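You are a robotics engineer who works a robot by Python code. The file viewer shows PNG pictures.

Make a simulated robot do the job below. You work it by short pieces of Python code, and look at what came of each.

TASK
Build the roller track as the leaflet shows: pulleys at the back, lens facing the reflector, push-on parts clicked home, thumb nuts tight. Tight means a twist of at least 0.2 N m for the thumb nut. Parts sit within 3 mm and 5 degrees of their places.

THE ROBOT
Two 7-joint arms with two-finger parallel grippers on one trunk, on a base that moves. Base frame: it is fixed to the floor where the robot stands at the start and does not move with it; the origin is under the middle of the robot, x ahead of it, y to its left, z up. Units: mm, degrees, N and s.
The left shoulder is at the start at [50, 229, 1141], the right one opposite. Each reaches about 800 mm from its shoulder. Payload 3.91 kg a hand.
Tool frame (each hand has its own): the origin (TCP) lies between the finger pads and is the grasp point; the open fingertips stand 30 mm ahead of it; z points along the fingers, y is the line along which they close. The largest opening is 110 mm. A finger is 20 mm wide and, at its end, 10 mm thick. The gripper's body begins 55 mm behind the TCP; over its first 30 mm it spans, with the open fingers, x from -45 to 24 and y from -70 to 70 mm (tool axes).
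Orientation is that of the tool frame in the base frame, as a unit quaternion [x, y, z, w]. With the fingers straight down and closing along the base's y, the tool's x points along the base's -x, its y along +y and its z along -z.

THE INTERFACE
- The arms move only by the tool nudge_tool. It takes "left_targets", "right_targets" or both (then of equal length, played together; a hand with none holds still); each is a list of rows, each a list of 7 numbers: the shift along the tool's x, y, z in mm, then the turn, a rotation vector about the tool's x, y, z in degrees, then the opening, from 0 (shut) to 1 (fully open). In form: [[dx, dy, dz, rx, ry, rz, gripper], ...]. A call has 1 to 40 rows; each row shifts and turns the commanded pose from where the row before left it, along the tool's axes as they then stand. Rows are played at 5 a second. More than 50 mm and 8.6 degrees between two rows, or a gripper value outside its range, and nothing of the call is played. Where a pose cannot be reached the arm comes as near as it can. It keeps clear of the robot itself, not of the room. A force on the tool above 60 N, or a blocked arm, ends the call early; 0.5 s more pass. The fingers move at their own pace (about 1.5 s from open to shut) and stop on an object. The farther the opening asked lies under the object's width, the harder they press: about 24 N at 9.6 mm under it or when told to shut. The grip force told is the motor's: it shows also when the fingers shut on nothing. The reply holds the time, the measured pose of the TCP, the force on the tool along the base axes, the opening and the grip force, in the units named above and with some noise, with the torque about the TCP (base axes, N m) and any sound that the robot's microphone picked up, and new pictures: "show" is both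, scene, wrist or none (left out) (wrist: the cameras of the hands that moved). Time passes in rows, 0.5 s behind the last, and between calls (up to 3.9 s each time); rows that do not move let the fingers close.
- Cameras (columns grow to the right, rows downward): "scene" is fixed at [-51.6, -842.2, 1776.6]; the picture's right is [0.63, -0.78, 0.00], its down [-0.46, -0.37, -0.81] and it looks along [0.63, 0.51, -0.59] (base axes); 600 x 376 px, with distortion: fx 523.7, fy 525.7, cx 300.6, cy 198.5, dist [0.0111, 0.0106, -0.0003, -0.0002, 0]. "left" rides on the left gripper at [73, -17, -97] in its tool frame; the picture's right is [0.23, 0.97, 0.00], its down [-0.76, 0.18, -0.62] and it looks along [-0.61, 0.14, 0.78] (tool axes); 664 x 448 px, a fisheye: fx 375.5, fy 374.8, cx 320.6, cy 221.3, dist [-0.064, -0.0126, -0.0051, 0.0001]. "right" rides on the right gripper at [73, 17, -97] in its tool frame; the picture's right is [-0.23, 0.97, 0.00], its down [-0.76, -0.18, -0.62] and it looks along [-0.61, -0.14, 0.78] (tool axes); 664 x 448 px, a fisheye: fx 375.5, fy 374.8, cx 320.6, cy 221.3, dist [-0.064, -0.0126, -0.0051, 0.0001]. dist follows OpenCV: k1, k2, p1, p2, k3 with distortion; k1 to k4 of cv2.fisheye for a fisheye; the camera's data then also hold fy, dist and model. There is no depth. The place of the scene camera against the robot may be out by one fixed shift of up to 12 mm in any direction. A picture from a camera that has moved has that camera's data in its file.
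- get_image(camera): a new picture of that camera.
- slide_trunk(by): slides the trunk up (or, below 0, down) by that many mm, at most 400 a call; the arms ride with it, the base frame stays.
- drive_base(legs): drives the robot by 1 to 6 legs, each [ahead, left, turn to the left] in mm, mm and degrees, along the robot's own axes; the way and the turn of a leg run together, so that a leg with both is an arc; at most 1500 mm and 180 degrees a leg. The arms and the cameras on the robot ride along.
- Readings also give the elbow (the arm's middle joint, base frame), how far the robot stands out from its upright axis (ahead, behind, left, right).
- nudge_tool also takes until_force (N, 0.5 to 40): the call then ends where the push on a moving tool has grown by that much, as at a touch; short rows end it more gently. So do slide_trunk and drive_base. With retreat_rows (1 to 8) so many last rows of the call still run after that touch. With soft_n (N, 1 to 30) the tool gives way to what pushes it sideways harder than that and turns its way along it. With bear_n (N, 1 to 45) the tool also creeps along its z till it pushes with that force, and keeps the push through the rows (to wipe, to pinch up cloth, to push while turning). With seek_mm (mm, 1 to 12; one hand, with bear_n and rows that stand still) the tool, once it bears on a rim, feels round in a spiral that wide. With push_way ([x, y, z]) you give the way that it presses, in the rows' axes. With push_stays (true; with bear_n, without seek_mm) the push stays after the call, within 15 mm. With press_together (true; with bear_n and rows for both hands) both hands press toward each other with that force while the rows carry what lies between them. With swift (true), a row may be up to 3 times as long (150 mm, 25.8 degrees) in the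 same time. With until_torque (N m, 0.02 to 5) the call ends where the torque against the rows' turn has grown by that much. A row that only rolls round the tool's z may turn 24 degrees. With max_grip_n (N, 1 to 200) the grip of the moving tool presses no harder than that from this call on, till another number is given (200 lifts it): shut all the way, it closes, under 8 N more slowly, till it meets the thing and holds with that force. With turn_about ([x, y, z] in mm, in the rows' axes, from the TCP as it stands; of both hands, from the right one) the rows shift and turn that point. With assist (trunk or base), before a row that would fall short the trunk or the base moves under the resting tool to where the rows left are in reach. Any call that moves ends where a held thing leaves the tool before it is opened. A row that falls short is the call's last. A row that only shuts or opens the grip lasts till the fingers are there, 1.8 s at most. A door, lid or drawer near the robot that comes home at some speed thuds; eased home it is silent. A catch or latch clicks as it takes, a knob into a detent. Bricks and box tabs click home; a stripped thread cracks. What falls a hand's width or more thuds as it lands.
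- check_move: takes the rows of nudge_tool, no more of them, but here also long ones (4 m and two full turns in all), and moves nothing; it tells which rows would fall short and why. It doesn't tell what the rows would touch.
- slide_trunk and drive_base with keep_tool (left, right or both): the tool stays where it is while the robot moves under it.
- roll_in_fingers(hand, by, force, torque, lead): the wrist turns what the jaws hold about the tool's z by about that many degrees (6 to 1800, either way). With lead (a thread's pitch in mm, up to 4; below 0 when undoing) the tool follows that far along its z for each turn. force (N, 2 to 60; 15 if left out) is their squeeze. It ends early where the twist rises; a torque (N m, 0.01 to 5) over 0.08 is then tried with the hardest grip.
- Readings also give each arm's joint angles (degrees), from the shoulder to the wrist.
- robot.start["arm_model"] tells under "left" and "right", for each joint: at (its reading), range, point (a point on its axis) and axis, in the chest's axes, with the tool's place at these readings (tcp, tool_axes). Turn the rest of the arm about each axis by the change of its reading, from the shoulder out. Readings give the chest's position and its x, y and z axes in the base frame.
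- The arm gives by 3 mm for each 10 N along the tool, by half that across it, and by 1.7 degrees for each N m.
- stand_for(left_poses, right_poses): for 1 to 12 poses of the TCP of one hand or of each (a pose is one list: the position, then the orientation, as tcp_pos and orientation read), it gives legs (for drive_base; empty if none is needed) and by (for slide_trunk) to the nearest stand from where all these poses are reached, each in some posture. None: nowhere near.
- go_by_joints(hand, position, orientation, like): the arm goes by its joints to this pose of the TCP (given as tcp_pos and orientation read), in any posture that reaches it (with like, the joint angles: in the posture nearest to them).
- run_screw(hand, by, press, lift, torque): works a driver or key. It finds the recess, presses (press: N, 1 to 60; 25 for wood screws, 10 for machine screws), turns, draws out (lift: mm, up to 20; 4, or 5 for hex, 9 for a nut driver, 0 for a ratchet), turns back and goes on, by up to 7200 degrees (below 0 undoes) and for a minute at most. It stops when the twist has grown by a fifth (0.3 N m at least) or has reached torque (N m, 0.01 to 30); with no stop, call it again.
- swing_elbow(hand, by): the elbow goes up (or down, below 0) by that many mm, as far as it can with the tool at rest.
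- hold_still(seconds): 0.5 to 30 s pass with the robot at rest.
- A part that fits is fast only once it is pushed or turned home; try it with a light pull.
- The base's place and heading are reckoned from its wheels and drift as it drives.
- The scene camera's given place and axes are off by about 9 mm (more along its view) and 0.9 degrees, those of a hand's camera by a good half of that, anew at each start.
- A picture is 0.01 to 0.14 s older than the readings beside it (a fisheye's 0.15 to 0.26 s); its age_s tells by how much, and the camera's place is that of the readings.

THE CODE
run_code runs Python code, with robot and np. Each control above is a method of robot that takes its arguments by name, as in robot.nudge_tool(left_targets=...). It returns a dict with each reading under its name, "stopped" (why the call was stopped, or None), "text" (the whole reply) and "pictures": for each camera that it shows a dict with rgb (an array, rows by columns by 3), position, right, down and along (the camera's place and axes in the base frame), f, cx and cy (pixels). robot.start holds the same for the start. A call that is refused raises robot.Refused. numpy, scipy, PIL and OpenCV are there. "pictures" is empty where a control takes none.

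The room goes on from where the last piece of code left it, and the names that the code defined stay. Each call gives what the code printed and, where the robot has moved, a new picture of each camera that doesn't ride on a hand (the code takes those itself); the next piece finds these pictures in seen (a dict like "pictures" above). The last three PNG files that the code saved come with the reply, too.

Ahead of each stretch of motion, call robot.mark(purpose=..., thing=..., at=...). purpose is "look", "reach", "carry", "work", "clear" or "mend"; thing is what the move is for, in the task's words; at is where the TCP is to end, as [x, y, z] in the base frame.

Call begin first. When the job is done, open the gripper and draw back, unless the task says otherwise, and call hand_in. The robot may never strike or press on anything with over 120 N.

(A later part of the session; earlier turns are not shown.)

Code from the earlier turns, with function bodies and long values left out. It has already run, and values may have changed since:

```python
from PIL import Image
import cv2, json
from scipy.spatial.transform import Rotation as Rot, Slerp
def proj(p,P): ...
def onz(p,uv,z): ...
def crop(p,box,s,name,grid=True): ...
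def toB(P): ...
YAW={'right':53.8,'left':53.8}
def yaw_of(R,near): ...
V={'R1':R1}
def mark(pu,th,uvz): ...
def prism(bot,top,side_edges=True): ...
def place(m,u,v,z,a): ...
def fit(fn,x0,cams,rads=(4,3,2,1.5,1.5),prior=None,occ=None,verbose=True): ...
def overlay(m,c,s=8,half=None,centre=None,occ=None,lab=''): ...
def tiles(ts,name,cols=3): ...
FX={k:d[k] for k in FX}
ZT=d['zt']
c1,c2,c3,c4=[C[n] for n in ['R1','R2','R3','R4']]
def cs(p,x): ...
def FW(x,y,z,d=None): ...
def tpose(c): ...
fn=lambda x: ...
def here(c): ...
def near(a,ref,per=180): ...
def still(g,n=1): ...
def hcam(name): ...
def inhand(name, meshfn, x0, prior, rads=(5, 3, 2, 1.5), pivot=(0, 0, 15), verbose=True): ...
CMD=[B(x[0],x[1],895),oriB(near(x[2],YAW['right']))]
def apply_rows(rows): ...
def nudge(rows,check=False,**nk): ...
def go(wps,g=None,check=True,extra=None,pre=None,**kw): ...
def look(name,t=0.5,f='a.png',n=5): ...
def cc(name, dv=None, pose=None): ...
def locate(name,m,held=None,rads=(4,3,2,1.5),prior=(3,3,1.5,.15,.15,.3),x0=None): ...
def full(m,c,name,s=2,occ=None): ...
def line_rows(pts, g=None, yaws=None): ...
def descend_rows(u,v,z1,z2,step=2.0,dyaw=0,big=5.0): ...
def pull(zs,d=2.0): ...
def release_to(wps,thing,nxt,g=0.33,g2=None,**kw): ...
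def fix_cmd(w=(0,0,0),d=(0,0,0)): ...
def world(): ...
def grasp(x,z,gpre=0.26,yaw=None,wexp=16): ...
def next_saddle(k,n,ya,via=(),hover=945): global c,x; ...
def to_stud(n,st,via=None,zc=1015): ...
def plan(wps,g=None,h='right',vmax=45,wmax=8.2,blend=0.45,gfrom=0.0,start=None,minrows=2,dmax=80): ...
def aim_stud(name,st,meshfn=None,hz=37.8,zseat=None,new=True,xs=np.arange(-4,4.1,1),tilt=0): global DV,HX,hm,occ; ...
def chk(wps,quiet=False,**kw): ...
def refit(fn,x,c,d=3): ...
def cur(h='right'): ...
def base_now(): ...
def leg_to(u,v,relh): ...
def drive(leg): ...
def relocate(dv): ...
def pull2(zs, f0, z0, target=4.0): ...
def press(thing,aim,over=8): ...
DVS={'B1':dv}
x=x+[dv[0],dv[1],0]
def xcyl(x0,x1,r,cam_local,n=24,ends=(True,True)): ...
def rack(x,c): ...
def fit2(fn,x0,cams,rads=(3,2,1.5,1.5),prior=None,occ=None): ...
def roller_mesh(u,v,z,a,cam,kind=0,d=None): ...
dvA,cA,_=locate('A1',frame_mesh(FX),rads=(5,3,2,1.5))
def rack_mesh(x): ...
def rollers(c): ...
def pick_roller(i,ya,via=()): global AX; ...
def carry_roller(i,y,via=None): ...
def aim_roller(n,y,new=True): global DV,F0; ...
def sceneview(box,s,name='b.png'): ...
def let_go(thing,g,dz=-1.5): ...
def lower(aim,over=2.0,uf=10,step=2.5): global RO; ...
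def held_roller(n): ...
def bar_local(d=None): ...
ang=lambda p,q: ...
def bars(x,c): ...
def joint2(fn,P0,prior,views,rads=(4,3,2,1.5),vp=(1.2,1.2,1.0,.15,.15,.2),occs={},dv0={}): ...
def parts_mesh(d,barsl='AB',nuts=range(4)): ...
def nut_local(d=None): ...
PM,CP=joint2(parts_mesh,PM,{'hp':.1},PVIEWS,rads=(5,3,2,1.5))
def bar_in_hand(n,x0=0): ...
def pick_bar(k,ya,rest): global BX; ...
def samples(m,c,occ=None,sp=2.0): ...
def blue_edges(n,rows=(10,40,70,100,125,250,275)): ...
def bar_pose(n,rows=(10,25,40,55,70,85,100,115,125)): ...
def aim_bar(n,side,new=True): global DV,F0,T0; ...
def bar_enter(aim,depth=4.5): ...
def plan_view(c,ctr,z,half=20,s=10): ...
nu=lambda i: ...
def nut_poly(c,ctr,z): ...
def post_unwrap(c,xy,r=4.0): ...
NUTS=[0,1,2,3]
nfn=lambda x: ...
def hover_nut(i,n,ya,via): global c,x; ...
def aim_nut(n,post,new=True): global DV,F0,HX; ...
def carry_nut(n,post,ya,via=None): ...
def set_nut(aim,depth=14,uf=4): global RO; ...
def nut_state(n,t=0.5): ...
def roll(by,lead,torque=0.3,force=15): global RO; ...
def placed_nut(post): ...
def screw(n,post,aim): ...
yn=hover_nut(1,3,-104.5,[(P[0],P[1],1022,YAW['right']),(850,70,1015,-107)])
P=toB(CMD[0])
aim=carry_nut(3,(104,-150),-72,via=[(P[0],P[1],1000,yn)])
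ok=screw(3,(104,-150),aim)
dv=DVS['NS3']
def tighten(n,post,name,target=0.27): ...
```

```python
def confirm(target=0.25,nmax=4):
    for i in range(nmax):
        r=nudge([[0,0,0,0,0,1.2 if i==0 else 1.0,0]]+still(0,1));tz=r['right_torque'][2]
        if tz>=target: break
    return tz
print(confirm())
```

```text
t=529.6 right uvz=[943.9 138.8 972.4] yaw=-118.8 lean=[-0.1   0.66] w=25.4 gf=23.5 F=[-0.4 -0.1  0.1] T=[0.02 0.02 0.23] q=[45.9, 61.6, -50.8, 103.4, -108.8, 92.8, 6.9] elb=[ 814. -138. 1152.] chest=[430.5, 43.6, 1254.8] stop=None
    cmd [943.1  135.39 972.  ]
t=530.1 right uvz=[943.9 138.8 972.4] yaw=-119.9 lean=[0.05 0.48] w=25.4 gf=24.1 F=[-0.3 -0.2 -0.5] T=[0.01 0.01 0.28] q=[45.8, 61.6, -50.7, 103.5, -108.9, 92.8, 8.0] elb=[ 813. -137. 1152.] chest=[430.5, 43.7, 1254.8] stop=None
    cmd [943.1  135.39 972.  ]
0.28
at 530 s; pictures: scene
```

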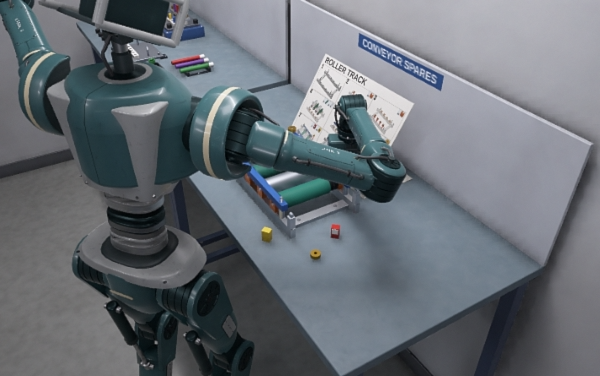

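```python
placed_nut((104,-150));NUTS.remove(1);fix_cmd((.5,.15,0))
P=toB(CMD[0]);mark('clear','thumb nut 3',(P[0],P[1],1015));nudge(still(0.4,2))
k0=[nut_poly(cq,nu(0),ZT+PM['nh']) for cq in (CP['R4'],cc('NP3',DVS['NP3']))]
go([(P[0],P[1],1015,YAW['right'])])
mark('reach','thumb nut 4',(*nu(0),891));u0,v0,h0=base_now();drive(leg_to(u0-68,v0-78,h0))
u,v=nu(0);ya=near(k0[0]+15,-110,30)
go([(u,v,975,ya),(u,v,930,ya)],g=0.42,dmax=35)
c=look('N0');x,g=refit(nfn,np.array([u,v]),c,5);k=nut_poly(c,x,ZT+PM['nh']);tiles([overlay(nfn(x),c,6),plan_view(c,x,ZT+PM['nh'])],'b.png');yn=near(k+15,ya,30);print(yn)
```

```text
t=531.1 right uvz=[943.9 138.7 972.4] yaw=-120.4 lean=[-0.02  0.57] w=44.5 gf=0.1 F=[-0.2 -0.3  0.4] T=[ 0.02  0.04 -0.02] q=[45.7, 61.6, -50.6, 103.5, -108.9, 92.8, 8.5] elb=[ 813. -137. 1152.] chest=[430.5, 43.7, 1254.8] stop=None
   >> left_mean force: [0.03, -0.05, 0.25] | right_mean force: [-0.14, -0.2, -0.27]
    cmd [943.1  135.39 972.  ]
n 12 amp 0.19 corner at -9.4 r 13.15
n 9 amp 0.22 corner at -6.1 r 13.34
t=532.1 right uvz=[ 944.1  138.1 1016.4] yaw=-120.4 lean=[-0.23  0.11] w=44.5 gf=0.1 F=[ 0.5  0.2 -0.8] T=[-0.   -0.02  0.  ] q=[50.2, 62.1, -48.7, 105.0, -105.5, 99.0, 9.4] elb=[ 820. -133. 1162.] chest=[430.4, 43.6, 1254.8] stop=None
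    cmd [ 943.1   135.39 1015.  ]
t=534.3 right uvz=[ 877.2   59.6 1014.7] yaw=-120.5 lean=[-0.23  0.11] w=44.5 gf=0.0 F=[-0.5 -0.2  0.1] T=[ 0.03 -0.   -0.03] q=[50.1, 62.0, -48.7, 104.9, -105.5, 99.0, 9.4] elb=[ 755. -212. 1164.] chest=[343.9, -6.0, 1255.5] stop=None
   >> left_mean force: [-0.33, 0.17, -0.19] | right_mean force: [-0.04, -0.45, 0.0]
   base [329.7  105.67  33.4 ] cmd [ 874.17   56.33 1015.  ] stopped None
t=536.2 right uvz=[745.3  -5.2 930.6] yaw=-113.8 lean=[-0.24  0.09] w=44.5 gf=0.1 F=[-0.5  0.5  0. ] T=[ 0.01 -0.01 -0.03] q=[27.5, 80.9, -54.9, 131.0, -114.2, 75.7, 17.9] elb=[ 698. -291. 1202.] chest=[343.8, -6.0, 1255.5] stop=None
    cmd [742.52  -8.58 930.  ]
part [740.57 -11.94] good 0.96
n 12 amp 0.22 corner at -8.3 r 13.25
-113.27223597194029
at 537 s; pictures: scene, a.png, b.png
```

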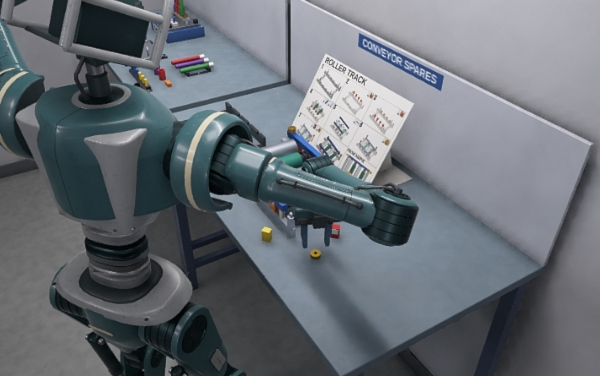

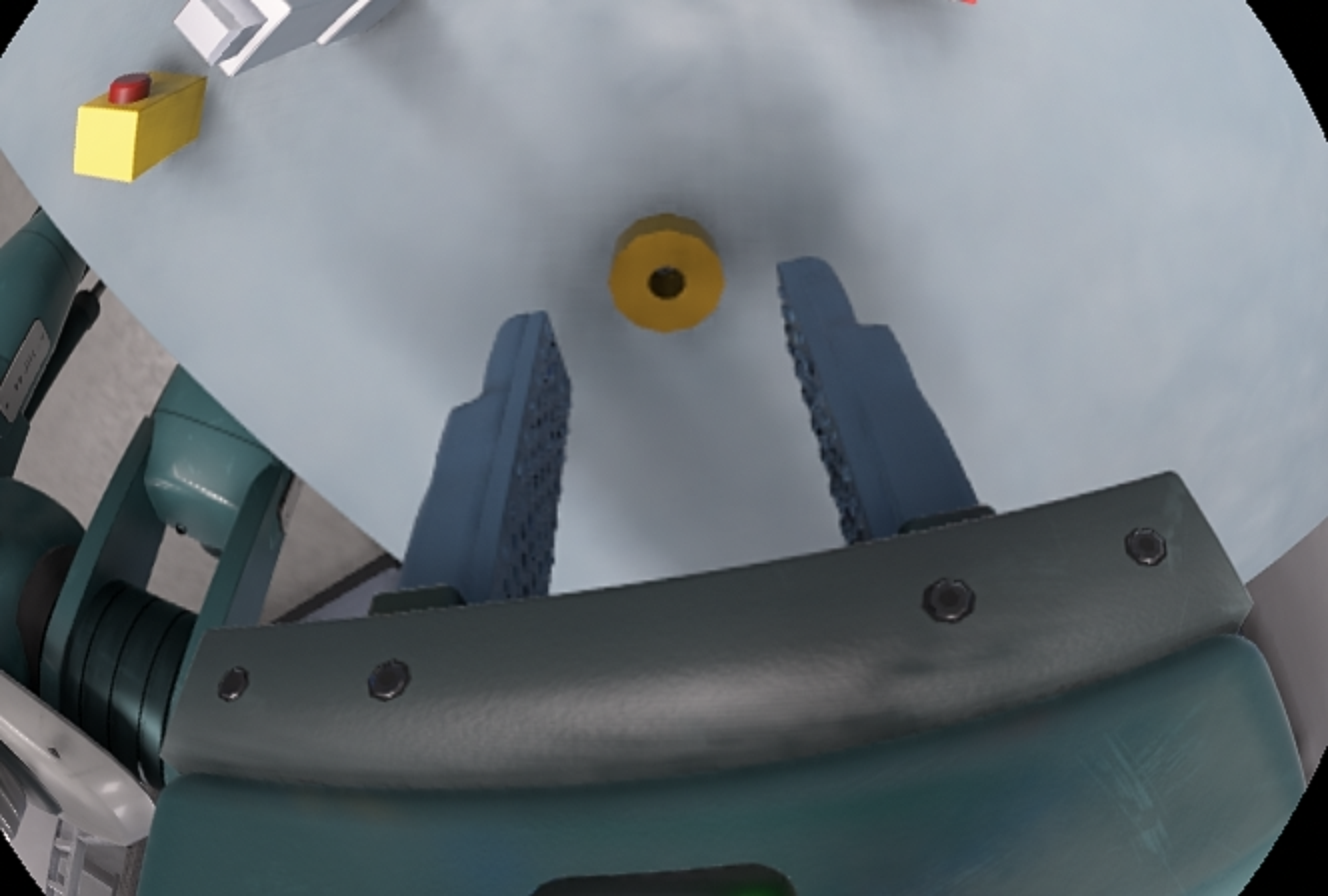

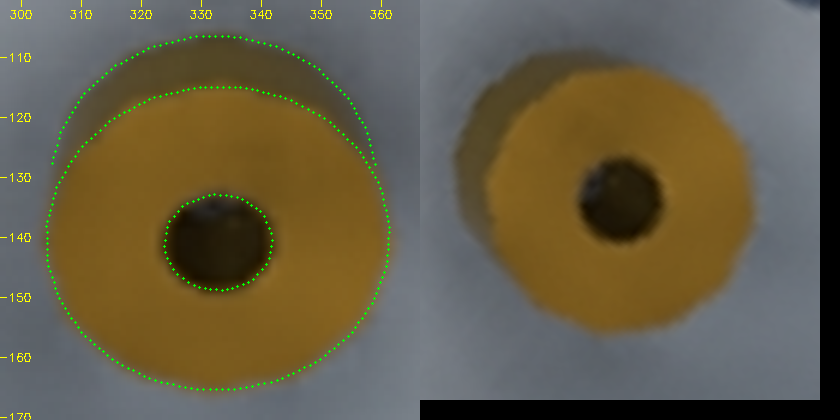

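```python
d_=np.array(nu(0))-x;fix_cmd((0,.1,0),(d_[0],d_[1],0));DVS['N0']=np.r_[d_,0,0,0,0]
grasp(np.array(nu(0)),891,gpre=0.36,yaw=yn,wexp=26);P=toB(CMD[0])
aim=carry_nut(4,(-104,-150),-30,via=[(P[0],P[1],1015,yn)])
```

```text
t=538.7 right uvz=[743.7  -9.4 891. ] yaw=-112.8 lean=[-0.33 -0.15] w=25.8 gf=23.8 F=[0.5 0.4 0.6] T=[ 0.03 -0.01  0.  ] q=[23.9, 78.1, -57.8, 127.2, -119.9, 71.6, 16.8] elb=[ 699. -285. 1185.] chest=[343.9, -6.0, 1255.5] stop=None
   >> left_mean force: [0.44, 0.46, -0.19] | right_mean force: [0.3, 0.11, 0.02]
    cmd [742.52  -8.58 891.  ]
t=542.1 right uvz=[ 735.   142.1 1020.3] yaw=-29.4 lean=[-0.11  0.01] w=25.8 gf=24.3 F=[-0.2 -0.5 -0.7] T=[ 0.04 -0.03  0.  ] q=[60.0, 51.4, -64.8, 125.0, -104.3, 101.0, -48.6] elb=[ 778. -149. 1160.] chest=[343.2, -6.2, 1254.9] stop=None
    cmd [ 735.22  142.49 1020.  ]
in hand [-0.52 -0.03 33.76  0.1  -0.   -0.  ] good 0.76
locate [-2.85 -0.76 -0.09 -0.14  0.16  0.18] sd [0.11 0.2  0.28 0.08 0.06 0.04] n 837 / 959 rms 0.34 good 0.73
fit [735.06 142.36] sd [0.13 0.14] n 15 / 20 rms 0.53 good 0.40
tip off [-0.16 -0.13]
aim [737.81 143.7  986.73   0.  ] shift [2.59 1.21]
at 543 s; pictures: scene, a.png, b.png
```

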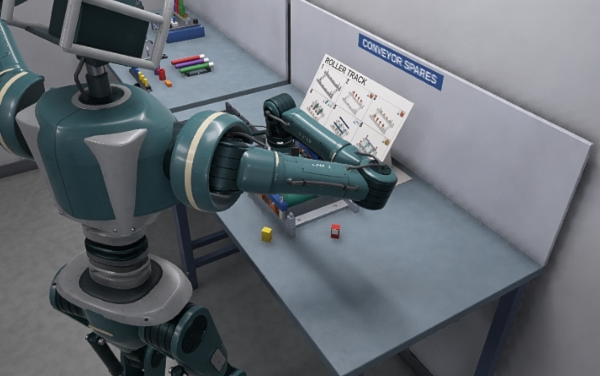

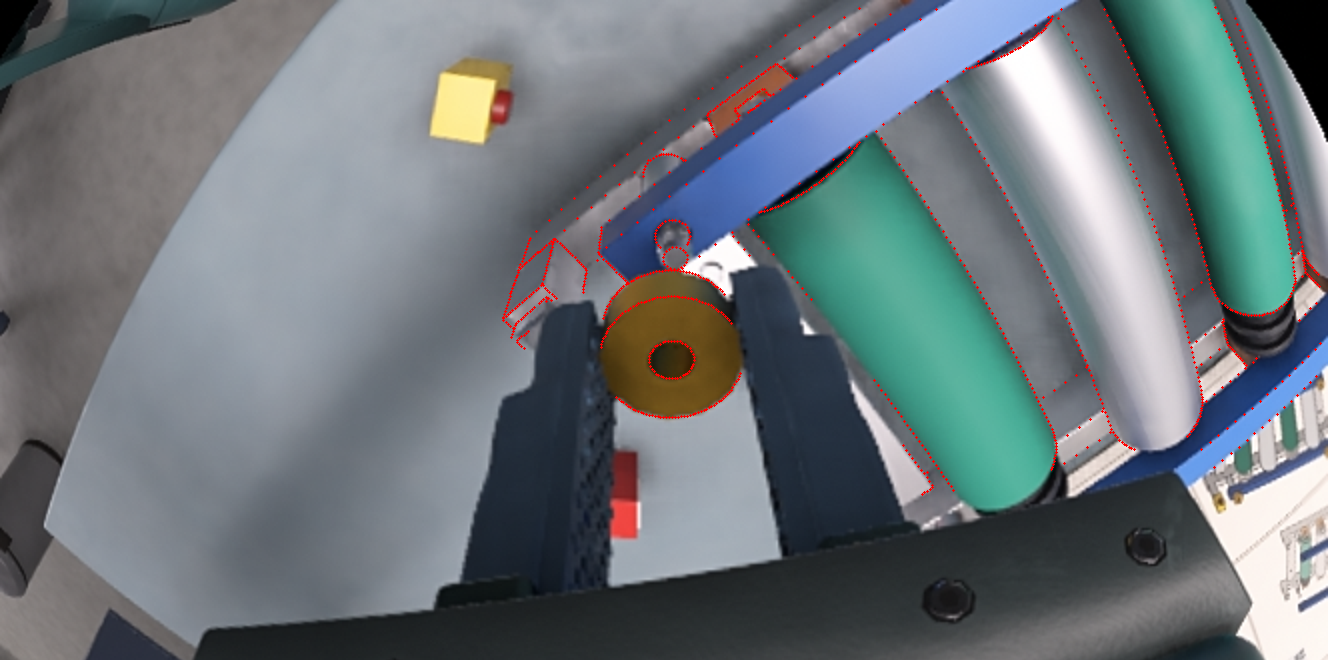

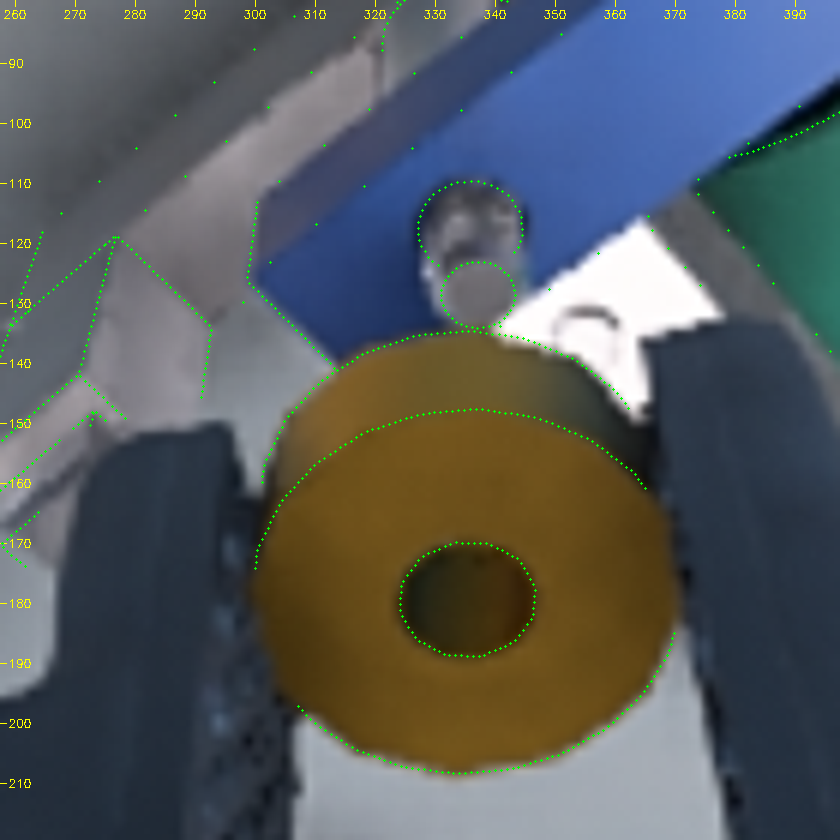

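```python
DVS['NP4']=DV.copy()
ok=screw(4,(-104,-150),aim);print(ok)
```

```text
t=546.6 right uvz=[737.8 142.9 977.8] yaw=-29.6 lean=[-0.23  0.02] w=25.8 gf=23.9 F=[0.9 0.2 0.6] T=[-0.   -0.03  0.  ] q=[55.6, 51.2, -67.9, 122.5, -110.4, 96.2, -50.7] elb=[ 771. -153. 1145.] chest=[343.1, -6.2, 1254.9] stop=stopped in row 17 (right hand): the force on the tool changed by as much as was asked; the commanded pose now lies on the row's line, as far along as the tool got
   >> stopped in row 17 (right hand): the force on the tool changed by as much as was asked; the commanded pose now lies on the row's line, as far along as the tool got
    cmd [737.82 142.9  977.8 ]
now [738.29 143.41 977.4 ] on the post by 9.329378636959177
t=611.6 right uvz=[737.9 145.4 973.7] yaw=-131.7 lean=[0.19 0.13] w=40.8 gf=0.2 F=[0.3 0.3 0.1] T=[ 0.02  0.01 -0.02] q=[47.3, 48.6, -58.8, 122.6, -114.7, 101.1, 49.5] elb=[ 761. -152. 1113.] chest=[343.1, -6.2, 1254.5] stop=None
   >> left_mean force: [0.27, -0.26, 0.09] | right_mean force: [-0.31, -0.2, 0.17] | fingers rolled: 1542.0 | strokes: 11
   cmd [737.94 146.17 973.3 ]
in hand [-1.12 -0.01 34.27  0.34  0.    0.  ] good 0.81
locate [-1.49 -2.32  0.57 -0.01  0.15 -0.02] sd [0.17 0.18 0.28 0.11 0.1  0.07] n 355 / 405 rms 0.46 good 0.62
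nut foot [735.6  143.02 939.6 ] above bar 1.0722216619456368 tcp [736.45 143.85 973.87]
False
at 612 s; pictures: scene, a.png, b.png
```

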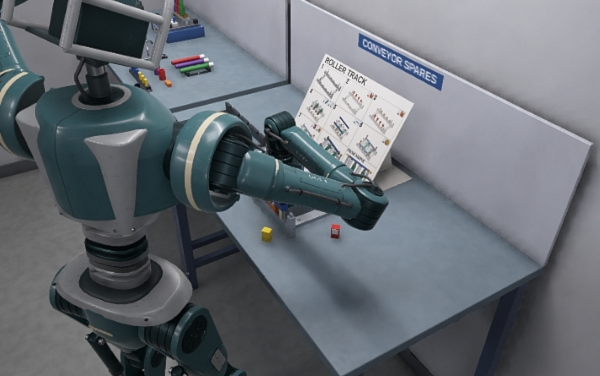

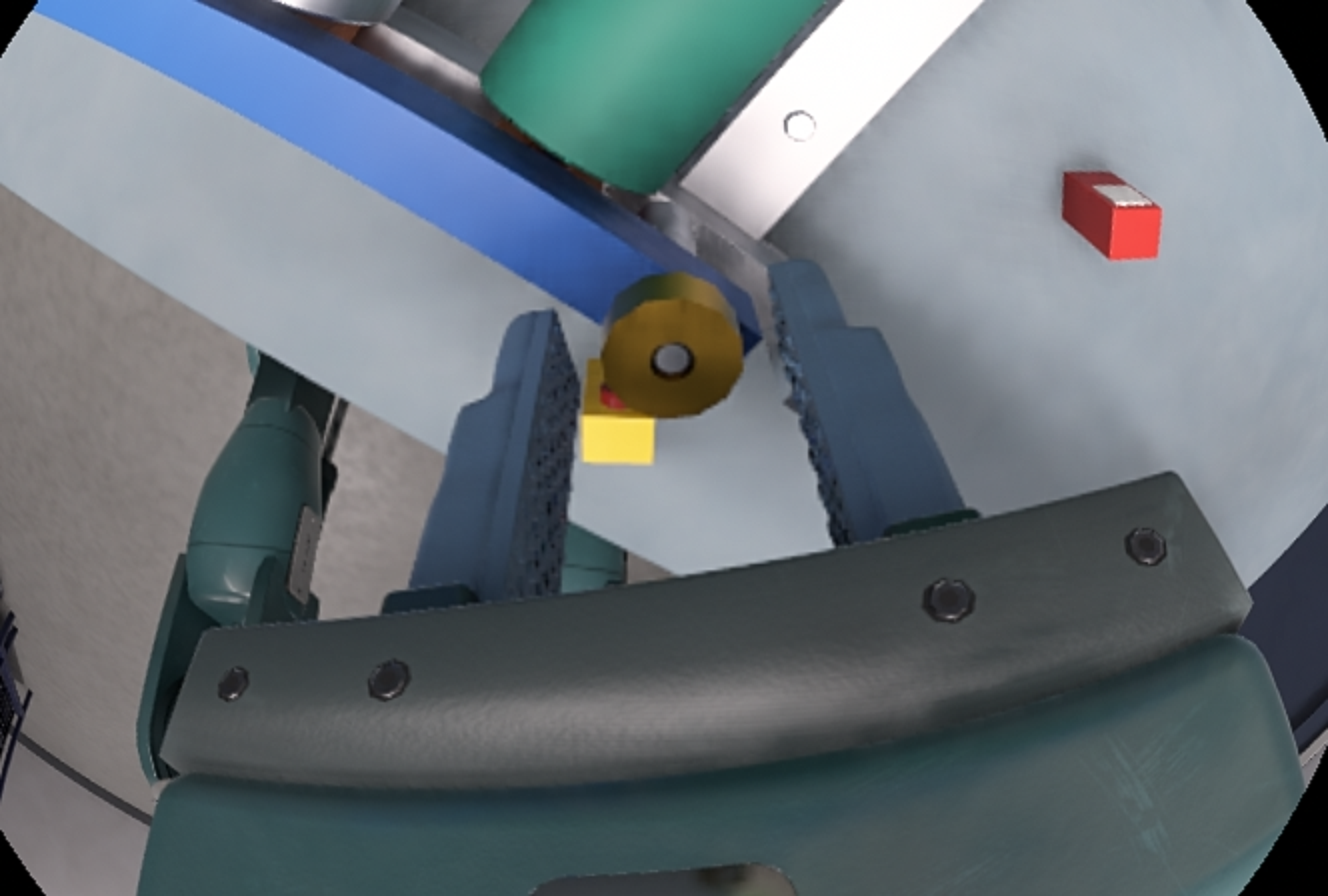

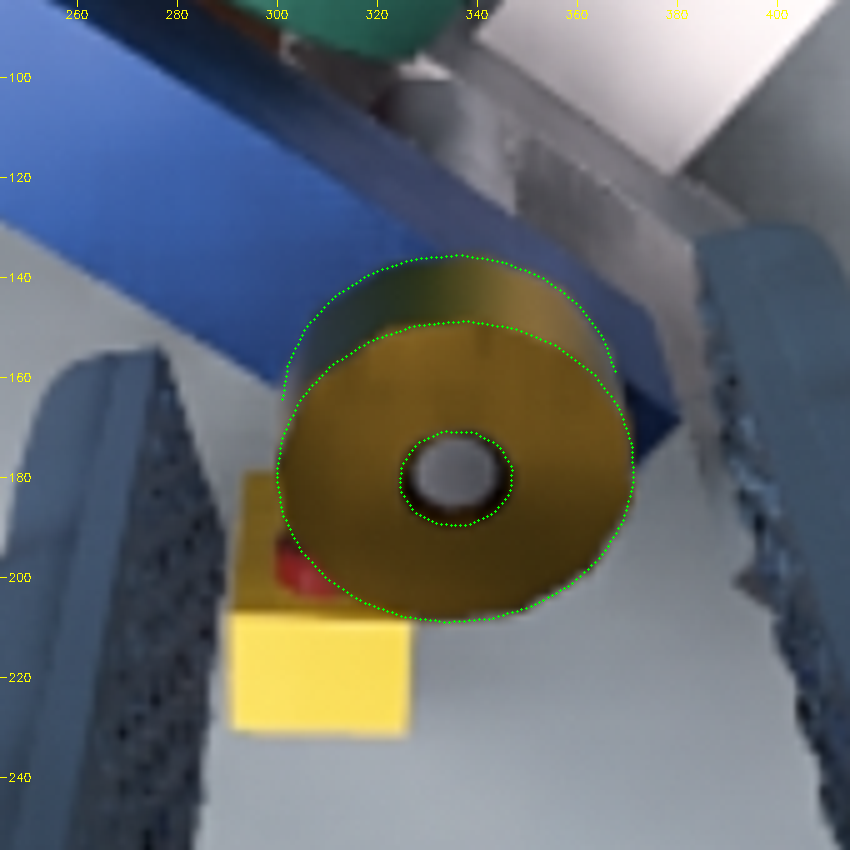

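```python
dv=DVS['NS4'];fix_cmd((0,0,0),dv[:3]-[.35,.5,0])
r=tighten(4,(-104,-150),'NS4')
if r['stopped']: print(confirm())
```

```text
n 9 amp 0.18 corner at -15.2 r 13.42
flat at -134.7123180125178 hand -131.69298479492485
t=614.0 right uvz=[736.6 143.8 971.9] yaw=-134.8 lean=[-0.02  0.26] w=25.6 gf=24.1 F=[-1.4  0.6  0.1] T=[-0.08 -0.12 -0.06] q=[46.6, 48.7, -58.6, 122.9, -115.1, 101.0, 52.3] elb=[ 758. -155. 1111.] chest=[343.1, -6.1, 1254.4] stop=None
   >> left_mean force: [-0.16, 0.08, -0.03] | right_mean force: [-0.39, 0.74, 0.13]
    cmd [735.22 142.49 972.  ]
t=615.6 right uvz=[736.7 144.  972. ] yaw=-139.9 lean=[-0.01  0.26] w=25.6 gf=24.1 F=[-0.3  0.7 -0.1] T=[-0.09 -0.03 -0.07] q=[46.1, 48.4, -58.0, 122.7, -115.2, 101.4, 57.4] elb=[ 757. -152. 1107.] chest=[343.1, -6.2, 1254.5] stop=stopped in row 4 (right hand): the torque grew by the amount asked; the commanded pose is now the measured one
   >> stopped in row 4 (right hand): the torque grew by the amount asked; the commanded pose is now the measured one
    cmd [736.71 144.   972.  ]
turned 5.146328178566762
t=616.2 right uvz=[736.6 144.  972. ] yaw=-140.5 lean=[0.04 0.16] w=25.6 gf=24.5 F=[ 1.3 -0.1 -0.8] T=[-0.02 -0.01  0.29] q=[46.1, 48.4, -57.9, 122.7, -115.3, 101.5, 57.9] elb=[ 757. -152. 1107.] chest=[343.1, -6.2, 1254.5] stop=None
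    cmd [735.22 142.49 972.  ]
0.29
at 616 s; pictures: scene
```

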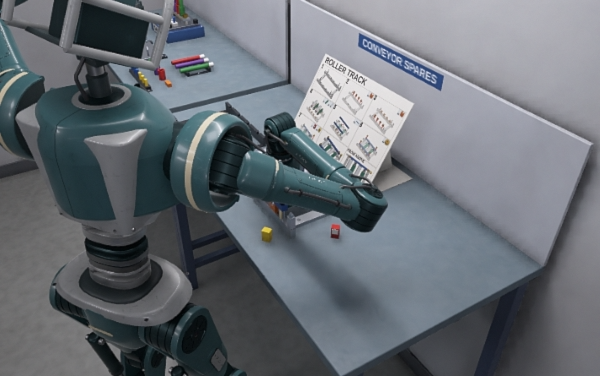

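```python
CS={k:cc(k,DVS[k]) for k in DVS}
CS.update(cA=cA,c4=c4,c2=c2)
for nm,P,out in (('red',(840,30,872),'a.png'),('yel',(672,113,872),'b.png')):
    ts=[]
    for k,c in CS.items():
        d=np.array(P)-c['position']
        if d@c['along']<0.3*np.linalg.norm(d): continue
        q=proj(c,np.array([P],float))[0]
        if 10<q[0]<654 and 10<q[1]<438:
            D=np.linalg.norm(d);half=int(375*30/D);s=max(2,int(170/half))
            x0,y0=int(q[0])-half,int(q[1])-half
            im=crop(c,(x0,y0,x0+2*half,y0+2*half),s,None);cv2.putText(im,'%s az%.0f'%(k,np.degrees(np.arctan2(-d[1],-d[0]))),(5,im.shape[0]-6),0,.6,(0,0,255),2);ts.append(im)
            print(nm,k,q,D,c['position'])
    tiles(ts,out,4)
```

```text
red NS2 [561.62 340.8 ] 519.9499847395917 [ 782.63  506.23 1072.65]
red NP3 [194.95 197.18] 315.50866314803534 [ 927.57  207.07 1118.02]
red NS3 [302.32 287.17] 296.18641662812496 [ 980.76  198.09 1071.14]
red NP4 [317.54 249.74] 335.4382110700583 [ 675.47  187.46 1118.28]
red NS4 [560.67  93.77] 260.40640660004834 [ 793.31  190.04 1072.05]
red cA [156.31 370.86] 419.299272585914 [ 601.67  330.55 1041.36]
red c4 [317.02 194.3 ] 297.6340735460385 [ 908.2   182.41 1118.38]
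red c2 [ 44.5  162.35] 424.9685421376541 [ 831.35  353.13 1147.88]
yel B1 [471.2  146.02] 207.03960033363475 [ 745.94  204.25 1042.51]
yel BA1 [ 49.47 303.38] 512.8151511469595 [ 875.78 -304.72 1088.71]
yel BGA [ 38.9  377.96] 488.11444699740855 [ 897.78 -303.74  988.63]
yel NS2 [431.46 372.4 ] 455.1140894601053 [ 782.63  506.23 1072.65]
yel NP3 [ 30.02 117.12] 366.99797150438116 [ 927.57  207.07 1118.02]
yel NS3 [115.51 303.03] 377.1381277482872 [ 980.76  198.09 1071.14]
yel N0 [72.65 65.39] 200.78042833952287 [ 784.35   55.99 1028.33]
yel NP4 [235.29  49.01] 257.31358932666 [ 675.47  187.46 1118.28]
yel NS4 [311.29 202.48] 246.31384263607666 [ 793.31  190.04 1072.05]
yel cA [ 86.85 241.62] 284.5268349512949 [ 601.67  330.55 1041.36]
yel c4 [108.76 189.31] 348.30053496607684 [ 908.2   182.41 1118.38]
at 616 s; pictures: a.png, b.png
```

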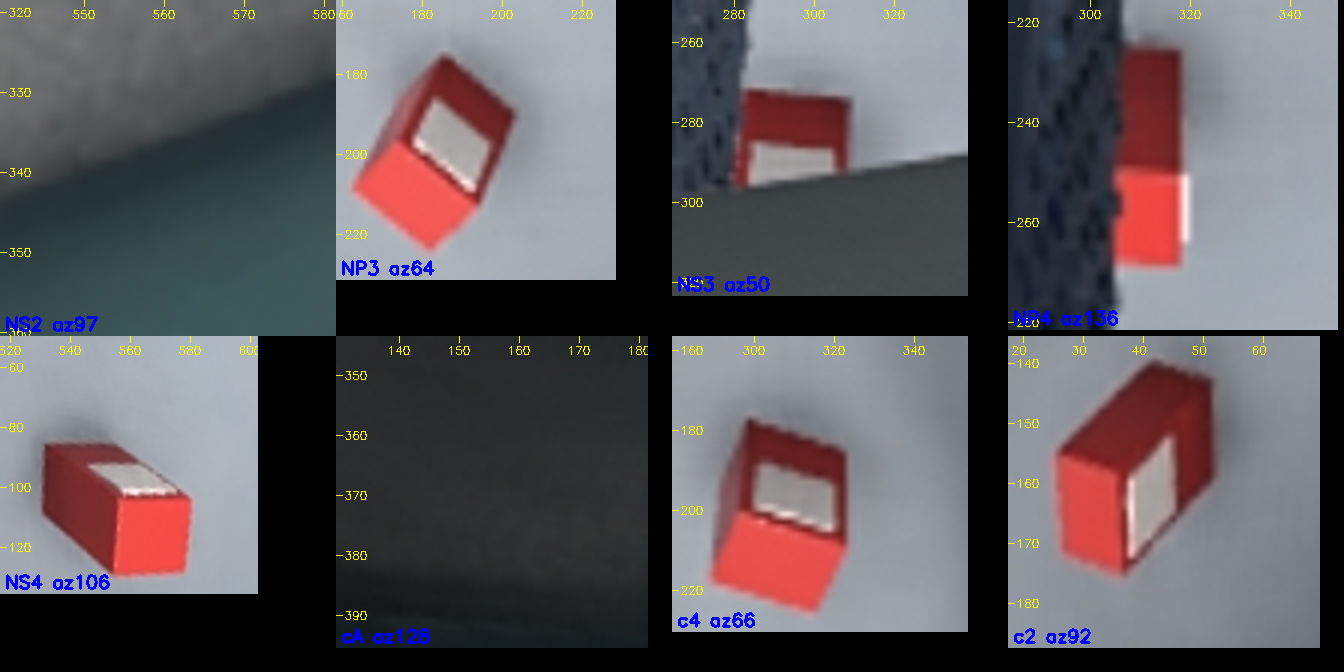

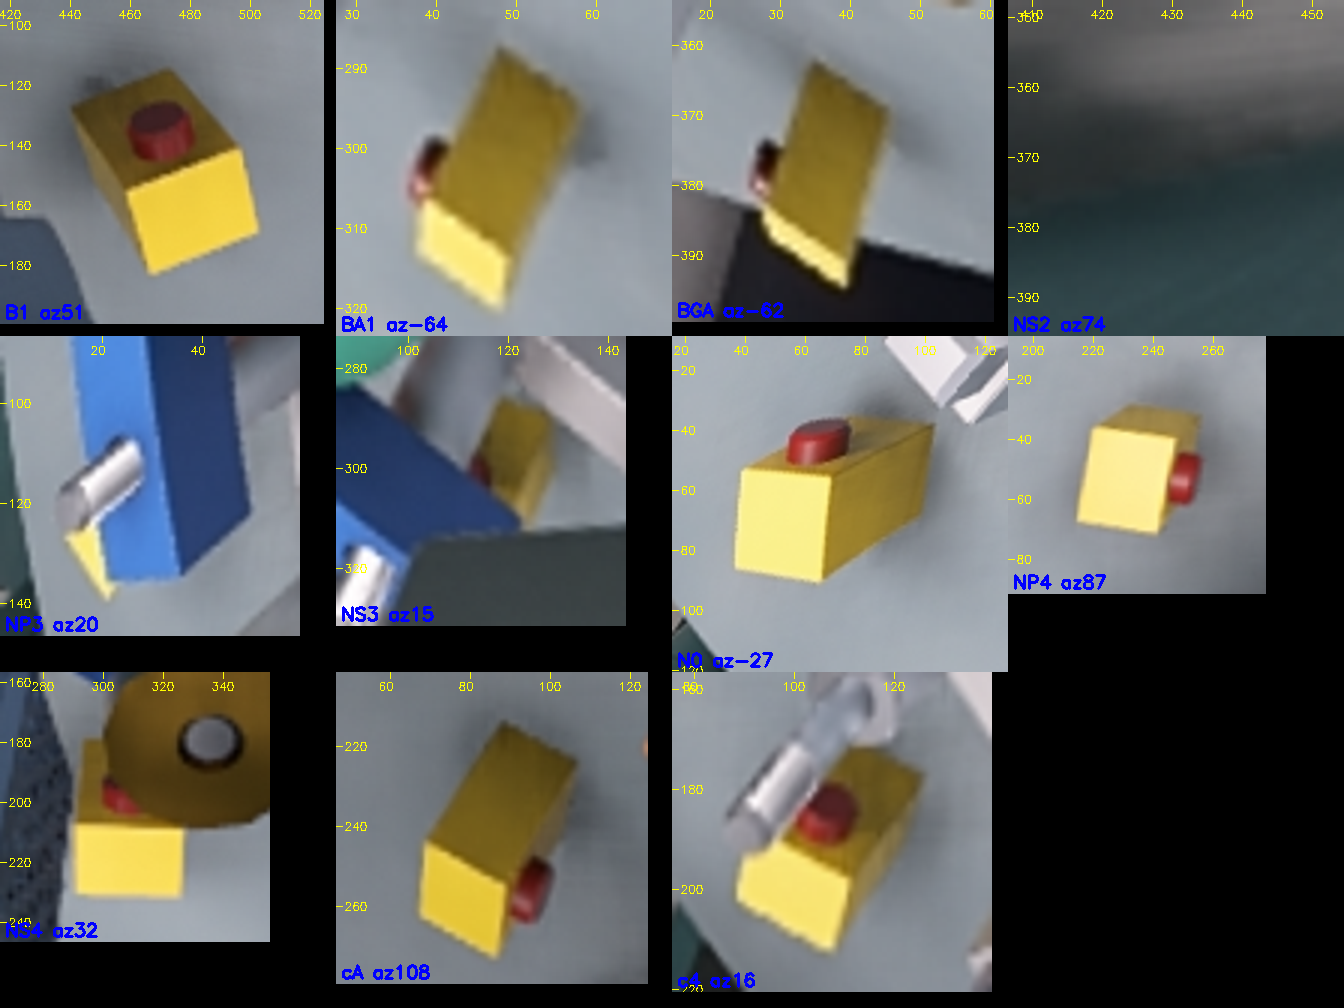

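```python
for H in (36,40,44):
    print(H,onz(CS['NP3'],np.array([[174,196],[194.2,212.5],[182.5,223.7],[162.7,208.5]]),857+H).tolist())
print(onz(CS['NP3'],np.array([[185.5,175],[203.5,189.5]]),857))
for H in (36,40,44):
    print(H,np.round(onz(CS['B1'],np.array([[459,155],[496,141],[503,168],[467,183]]),857+H),1).tolist())
print(onz(CS['B1'],np.array([[440.5,127],[473,114]]),857))
```

```text
36 [[829.9316643765126, 45.24194980488136, 893.0], [845.0496200544518, 30.27294338669782, 893.0], [833.1698901013917, 17.99964619501128, 893.0], [817.831084806889, 32.41080777304384, 893.0]]
40 [[831.6672472052732, 48.11863681240146, 897.0], [846.5164604165952, 33.41572508276778, 897.0], [834.8479090116367, 21.3606026384536, 897.0], [819.7817720896059, 35.51558598764325, 897.0]]
44 [[833.4028300340339, 50.995323819921566, 901.0], [847.9833007787386, 36.55850677883777, 901.0], [836.5259279218818, 24.72155908189592, 901.0], [821.7324593723229, 38.620364202242655, 901.0]]
[[828.42  42.01 857.  ]
 [843.58  27.85 857.  ]]
36 [[675.3, 129.1, 893.0], [686.3, 111.6, 893.0], [672.4, 102.0, 893.0], [660.5, 119.7, 893.0]]
40 [[677.2, 131.2, 897.0], [687.9, 114.1, 897.0], [674.3, 104.7, 897.0], [662.8, 122.0, 897.0]]
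44 [[679.1, 133.2, 901.0], [689.5, 116.6, 901.0], [676.3, 107.4, 901.0], [665.1, 124.2, 901.0]]
[[673.93 127.58 857.  ]
 [685.67 110.01 857.  ]]
at 616 s; pictures: none, as the robot has not moved
```

```python
def sbox(T,W,H): 
    a=np.array([[T/2,W/2,0],[-T/2,W/2,0],[-T/2,-W/2,0],[T/2,-W/2,0]]);return prism(a,a+[0,0,H])
fn=lambda x:place(sbox(*x[3:6]),x[0],x[1],857,x[2])   # local +x = the face with lens / mirror
kr=['NP3','NS4','c4','c2'];ky=['B1','N0','NP4','cA']
XR,_=fit(fn,[830.3,29,46,17.5,21.5,34],[CS[k] for k in kr],rads=(4,3,2,1.5,1.5))
XY,_=fit(fn,[672.6,114.3,33,17.5,21.5,34],[CS[k] for k in ky],rads=(4,3,2,1.5,1.5))
tiles([overlay(fn(XR),CS[k],6,32,lab=k) for k in kr]+[overlay(fn(XY),CS[k],5,39,lab=k) for k in ky],'a.png',4)
for k in kr: fit(fn,XR,[CS[k]],rads=(2,1.5),prior=[9,9,9,.01,.01,.01])
for k in ky: fit(fn,XY,[CS[k]],rads=(2,1.5),prior=[9,9,9,.01,.01,.01])
```

```text
fit [830.09  28.43  45.47  17.54  21.75  33.26] sd [0.03 0.06 0.23 0.08 0.07 0.09] n 381 / 399 rms 0.34 good 0.83
fit [672.26 114.4   32.81  17.87  21.62  33.82] sd [0.03 0.03 0.18 0.06 0.05 0.05] n 415 / 528 rms 0.32 good 0.66
fit [830.    28.7   45.47  17.54  21.75  33.26] sd [0.06 0.07 0.39 0.01 0.01 0.01] n 100 / 101 rms 0.25 good 0.95
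fit [830.04  28.13  45.04  17.55  21.75  33.26] sd [0.04 0.06 0.35 0.01 0.01 0.01] n 114 / 120 rms 0.23 good 0.91
fit [830.21  28.46  45.45  17.54  21.75  33.26] sd [0.06 0.07 0.39 0.01 0.01 0.01] n 103 / 104 rms 0.30 good 0.89
fit [830.57  28.65  43.24  17.54  21.75  33.26] sd [0.09 0.17 1.08 0.01 0.01 0.01] n 69 / 76 rms 0.40 good 0.79
fit [672.38 114.32  32.96  17.87  21.62  33.82] sd [0.04 0.04 0.23 0.01 0.01 0.01] n 152 / 153 rms 0.22 good 0.94
fit [672.66 114.97  32.92  17.87  21.62  33.82] sd [0.12 0.07 0.51 0.01 0.01 0.01] n 65 / 152 rms 0.30 good 0.38
fit [672.12 114.43  32.68  17.87  21.62  33.82] sd [0.05 0.06 0.36 0.01 0.01 0.01] n 100 / 107 rms 0.28 good 0.89
fit [672.16 114.39  32.91  17.87  21.62  33.82] sd [0.07 0.1  0.43 0.01 0.01 0.01] n 103 / 115 rms 0.31 good 0.81
at 616 s; pictures: a.png
```

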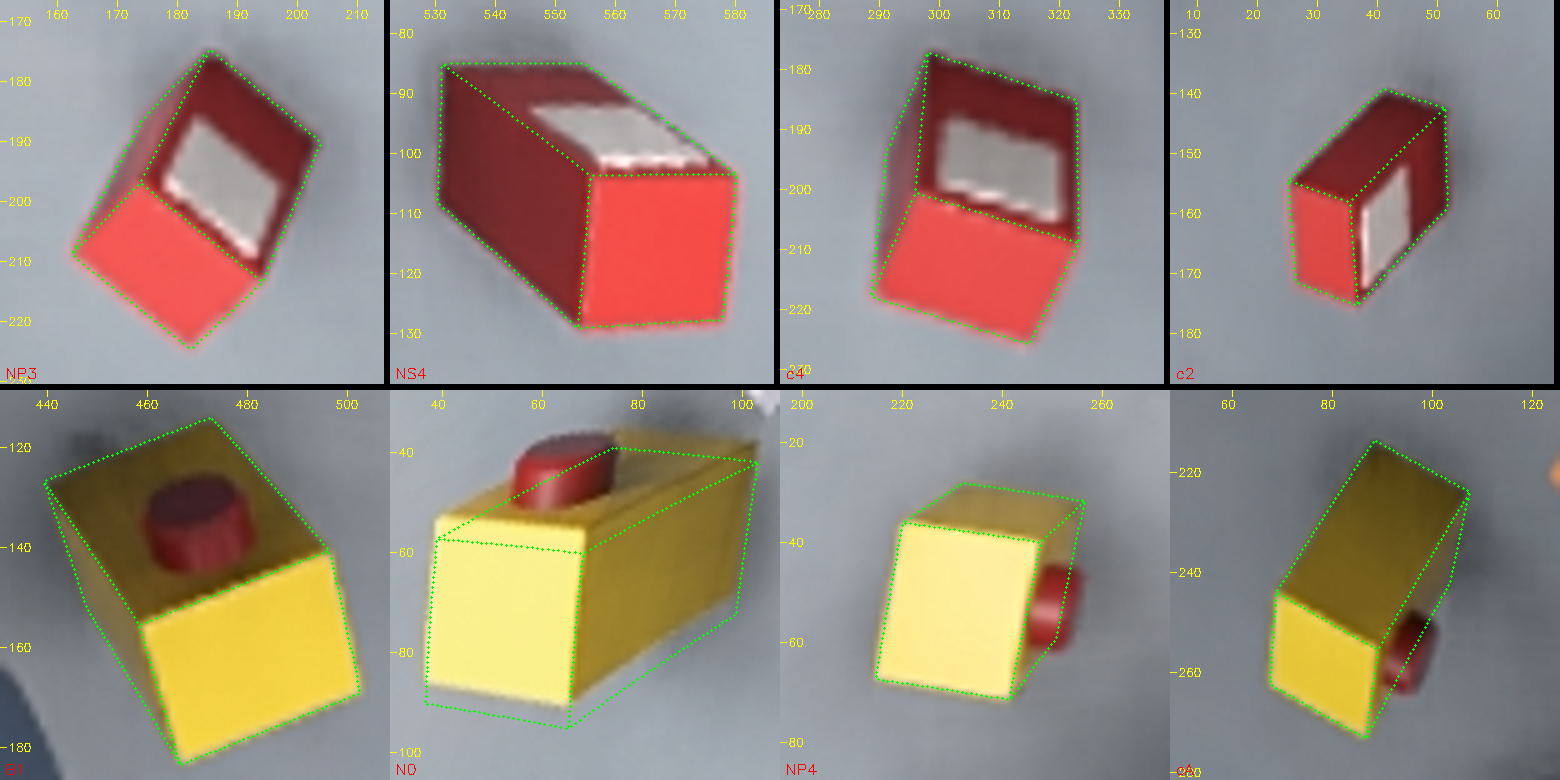

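```python
print(list(V.keys()))
Lc=np.array([1040,260,935.])
res=[]
for k,p in V.items():
    if 'cmd' in p:
        c=cc(k);d=Lc-c['position'];D=np.linalg.norm(d)
        if d@c['along']>.7*D: res.append((round(D),k,np.round(proj(c,Lc[None])[0])))
print(sorted(res,key=lambda r:r[0]))
import glob,os;print(sorted(glob.glob('*.png'),key=os.path.getmtime))
chk([(735.2,142.5,1000,-140.5),(672.2,114.4,1000,-147.1),(672.2,114.4,896,-147.1)])
chk([(735.2,142.5,1000,-140.5),(672.2,114.4,1000,-147.1),(800,80,1010,-75),(941.4,84.6,1000,-2),(941.4,84.6,955,-2)])
```

```text
['R1', 'R2', 'R3', 'R4', 'D1', 'D2', 'P1', 'P1b', 'E1', 'P2', 'F1', 'P3', 'H1', 'P4', 'G1', 'P5', 'C1', 'P6', 'A1', 'P7', 'B1', 'P8', 'K0', 'K1', 'Q0', 'K2', 'Q1', 'Q1b', 'K4', 'Q3', 'K3', 'Q2', 'BB1', 'BGB', 'BP1', 'BP1b', 'BA1', 'BGA', 'BP2', 'BP2b', 'BP2c', 'N3', 'NP1', 'NS1', 'NS1b', 'NS1c', 'NS1d', 'N2', 'NP2', 'NS2', 'N1', 'NP3', 'NS3', 'N0', 'NP4', 'NS4']
[(160, 'P3', array([547., 100.])), (168, 'BP1b', array([551., 189.])), (199, 'P2', array([533., 236.])), (202, 'BP1', array([514., 142.])), (237, 'P1b', array([532., 371.])), (255, 'P1', array([513., 320.])), (282, 'R3', array([579., 146.])), (290, 'Q3', array([408., 403.])), (292, 'Q1b', array([309., 433.])), (300, 'Q1', array([311., 412.])), (302, 'NS1', array([370., 374.])), (304, 'Q2', array([500., 380.])), (312, 'R2', array([316., 278.])), (325, 'NP1', array([365., 331.])), (326, 'Q0', array([224., 414.])), (346, 'G1', array([338., 469.])), (390, 'R1', array([233., 246.])), (456, 'A1', array([421., 451.])), (458, 'NP2', array([358., 400.])), (550, 'K0', array([147., 389.]))]
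['scene.png', 'left.png', 'right.png', 'c.png', 'b.png', 'a.png']
6 every row is in reach
22 every row is in reach
at 616 s; pictures: scene
```

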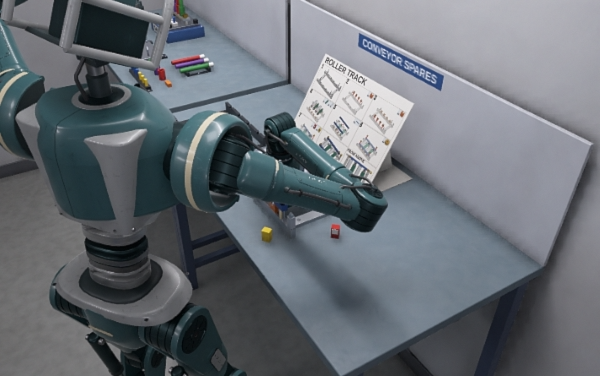

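```python
def leaf(c,v0=420,v1=105,s0=190,s1=0,k=4):
    vs=np.arange(v0,v1,-1/k);ss=np.arange(s0,s1,-1/k);S,Vv=np.meshgrid(ss,vs,indexing='ij');dz=S/np.hypot(1,.568)
    uv=proj(c,np.c_[996+.568*dz.ravel(),Vv.ravel(),857+dz.ravel()]).astype(np.float32)
    return cv2.remap(c['rgb'],uv[:,0].reshape(S.shape),uv[:,1].reshape(S.shape),cv2.INTER_CUBIC)
tiles([leaf(cc(k),460,105,140,-10,3) for k in ('P1','P1b','P2','R2')],'a.png',2)
```

```text
at 616 s; pictures: none, as the robot has not moved
```

View a.png

```text
The path a.png is not an absolute path, it should start with `/`. Maybe you meant /a.png?
```

```python
tiles([leaf(cc(k),460,105,140,-10,2) for k in ('P1','P1b','P2','R2')],'b.png',2);print(os.getcwd())
```

```text
/workdir/runs/start0
at 616 s; pictures: b.png
```

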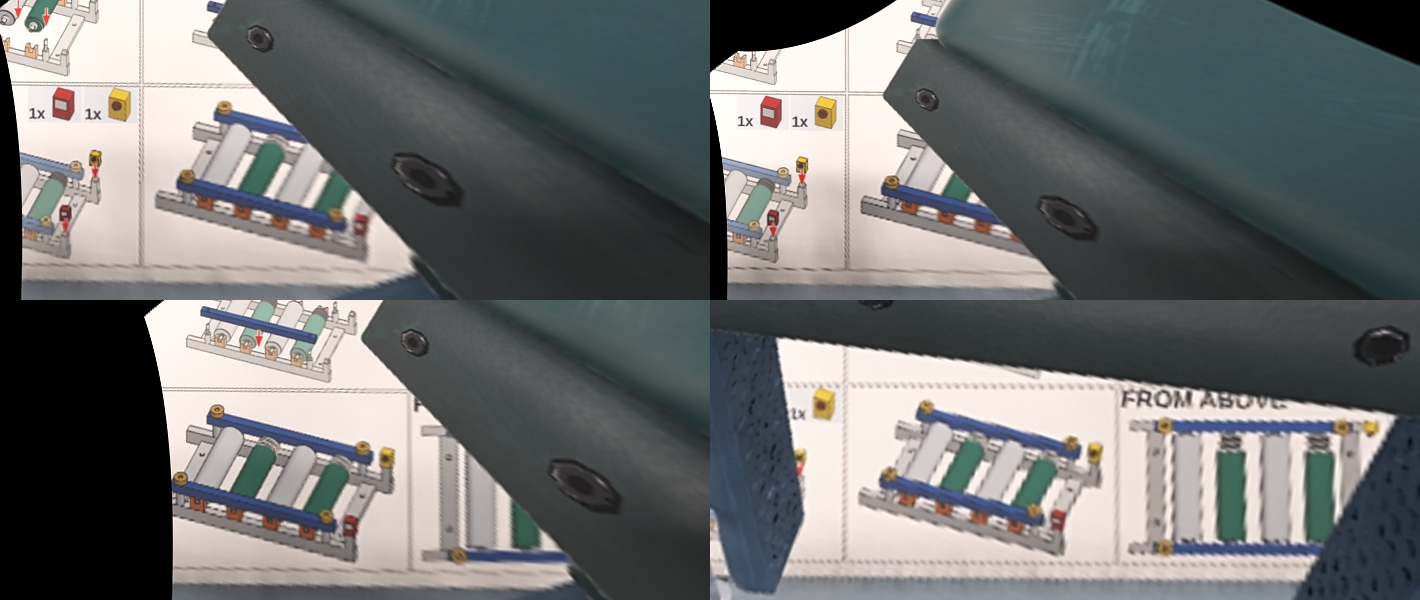

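```python
tiles([leaf(cc('P1'),450,395,105,0,8),leaf(cc('P1b'),450,395,105,0,8),leaf(cc('P2'),310,255,105,0,8)],'b.png',3)
sceneview((250,205,360,255),10,'c.png');
```

```text
at 616 s; pictures: b.png, c.png
```

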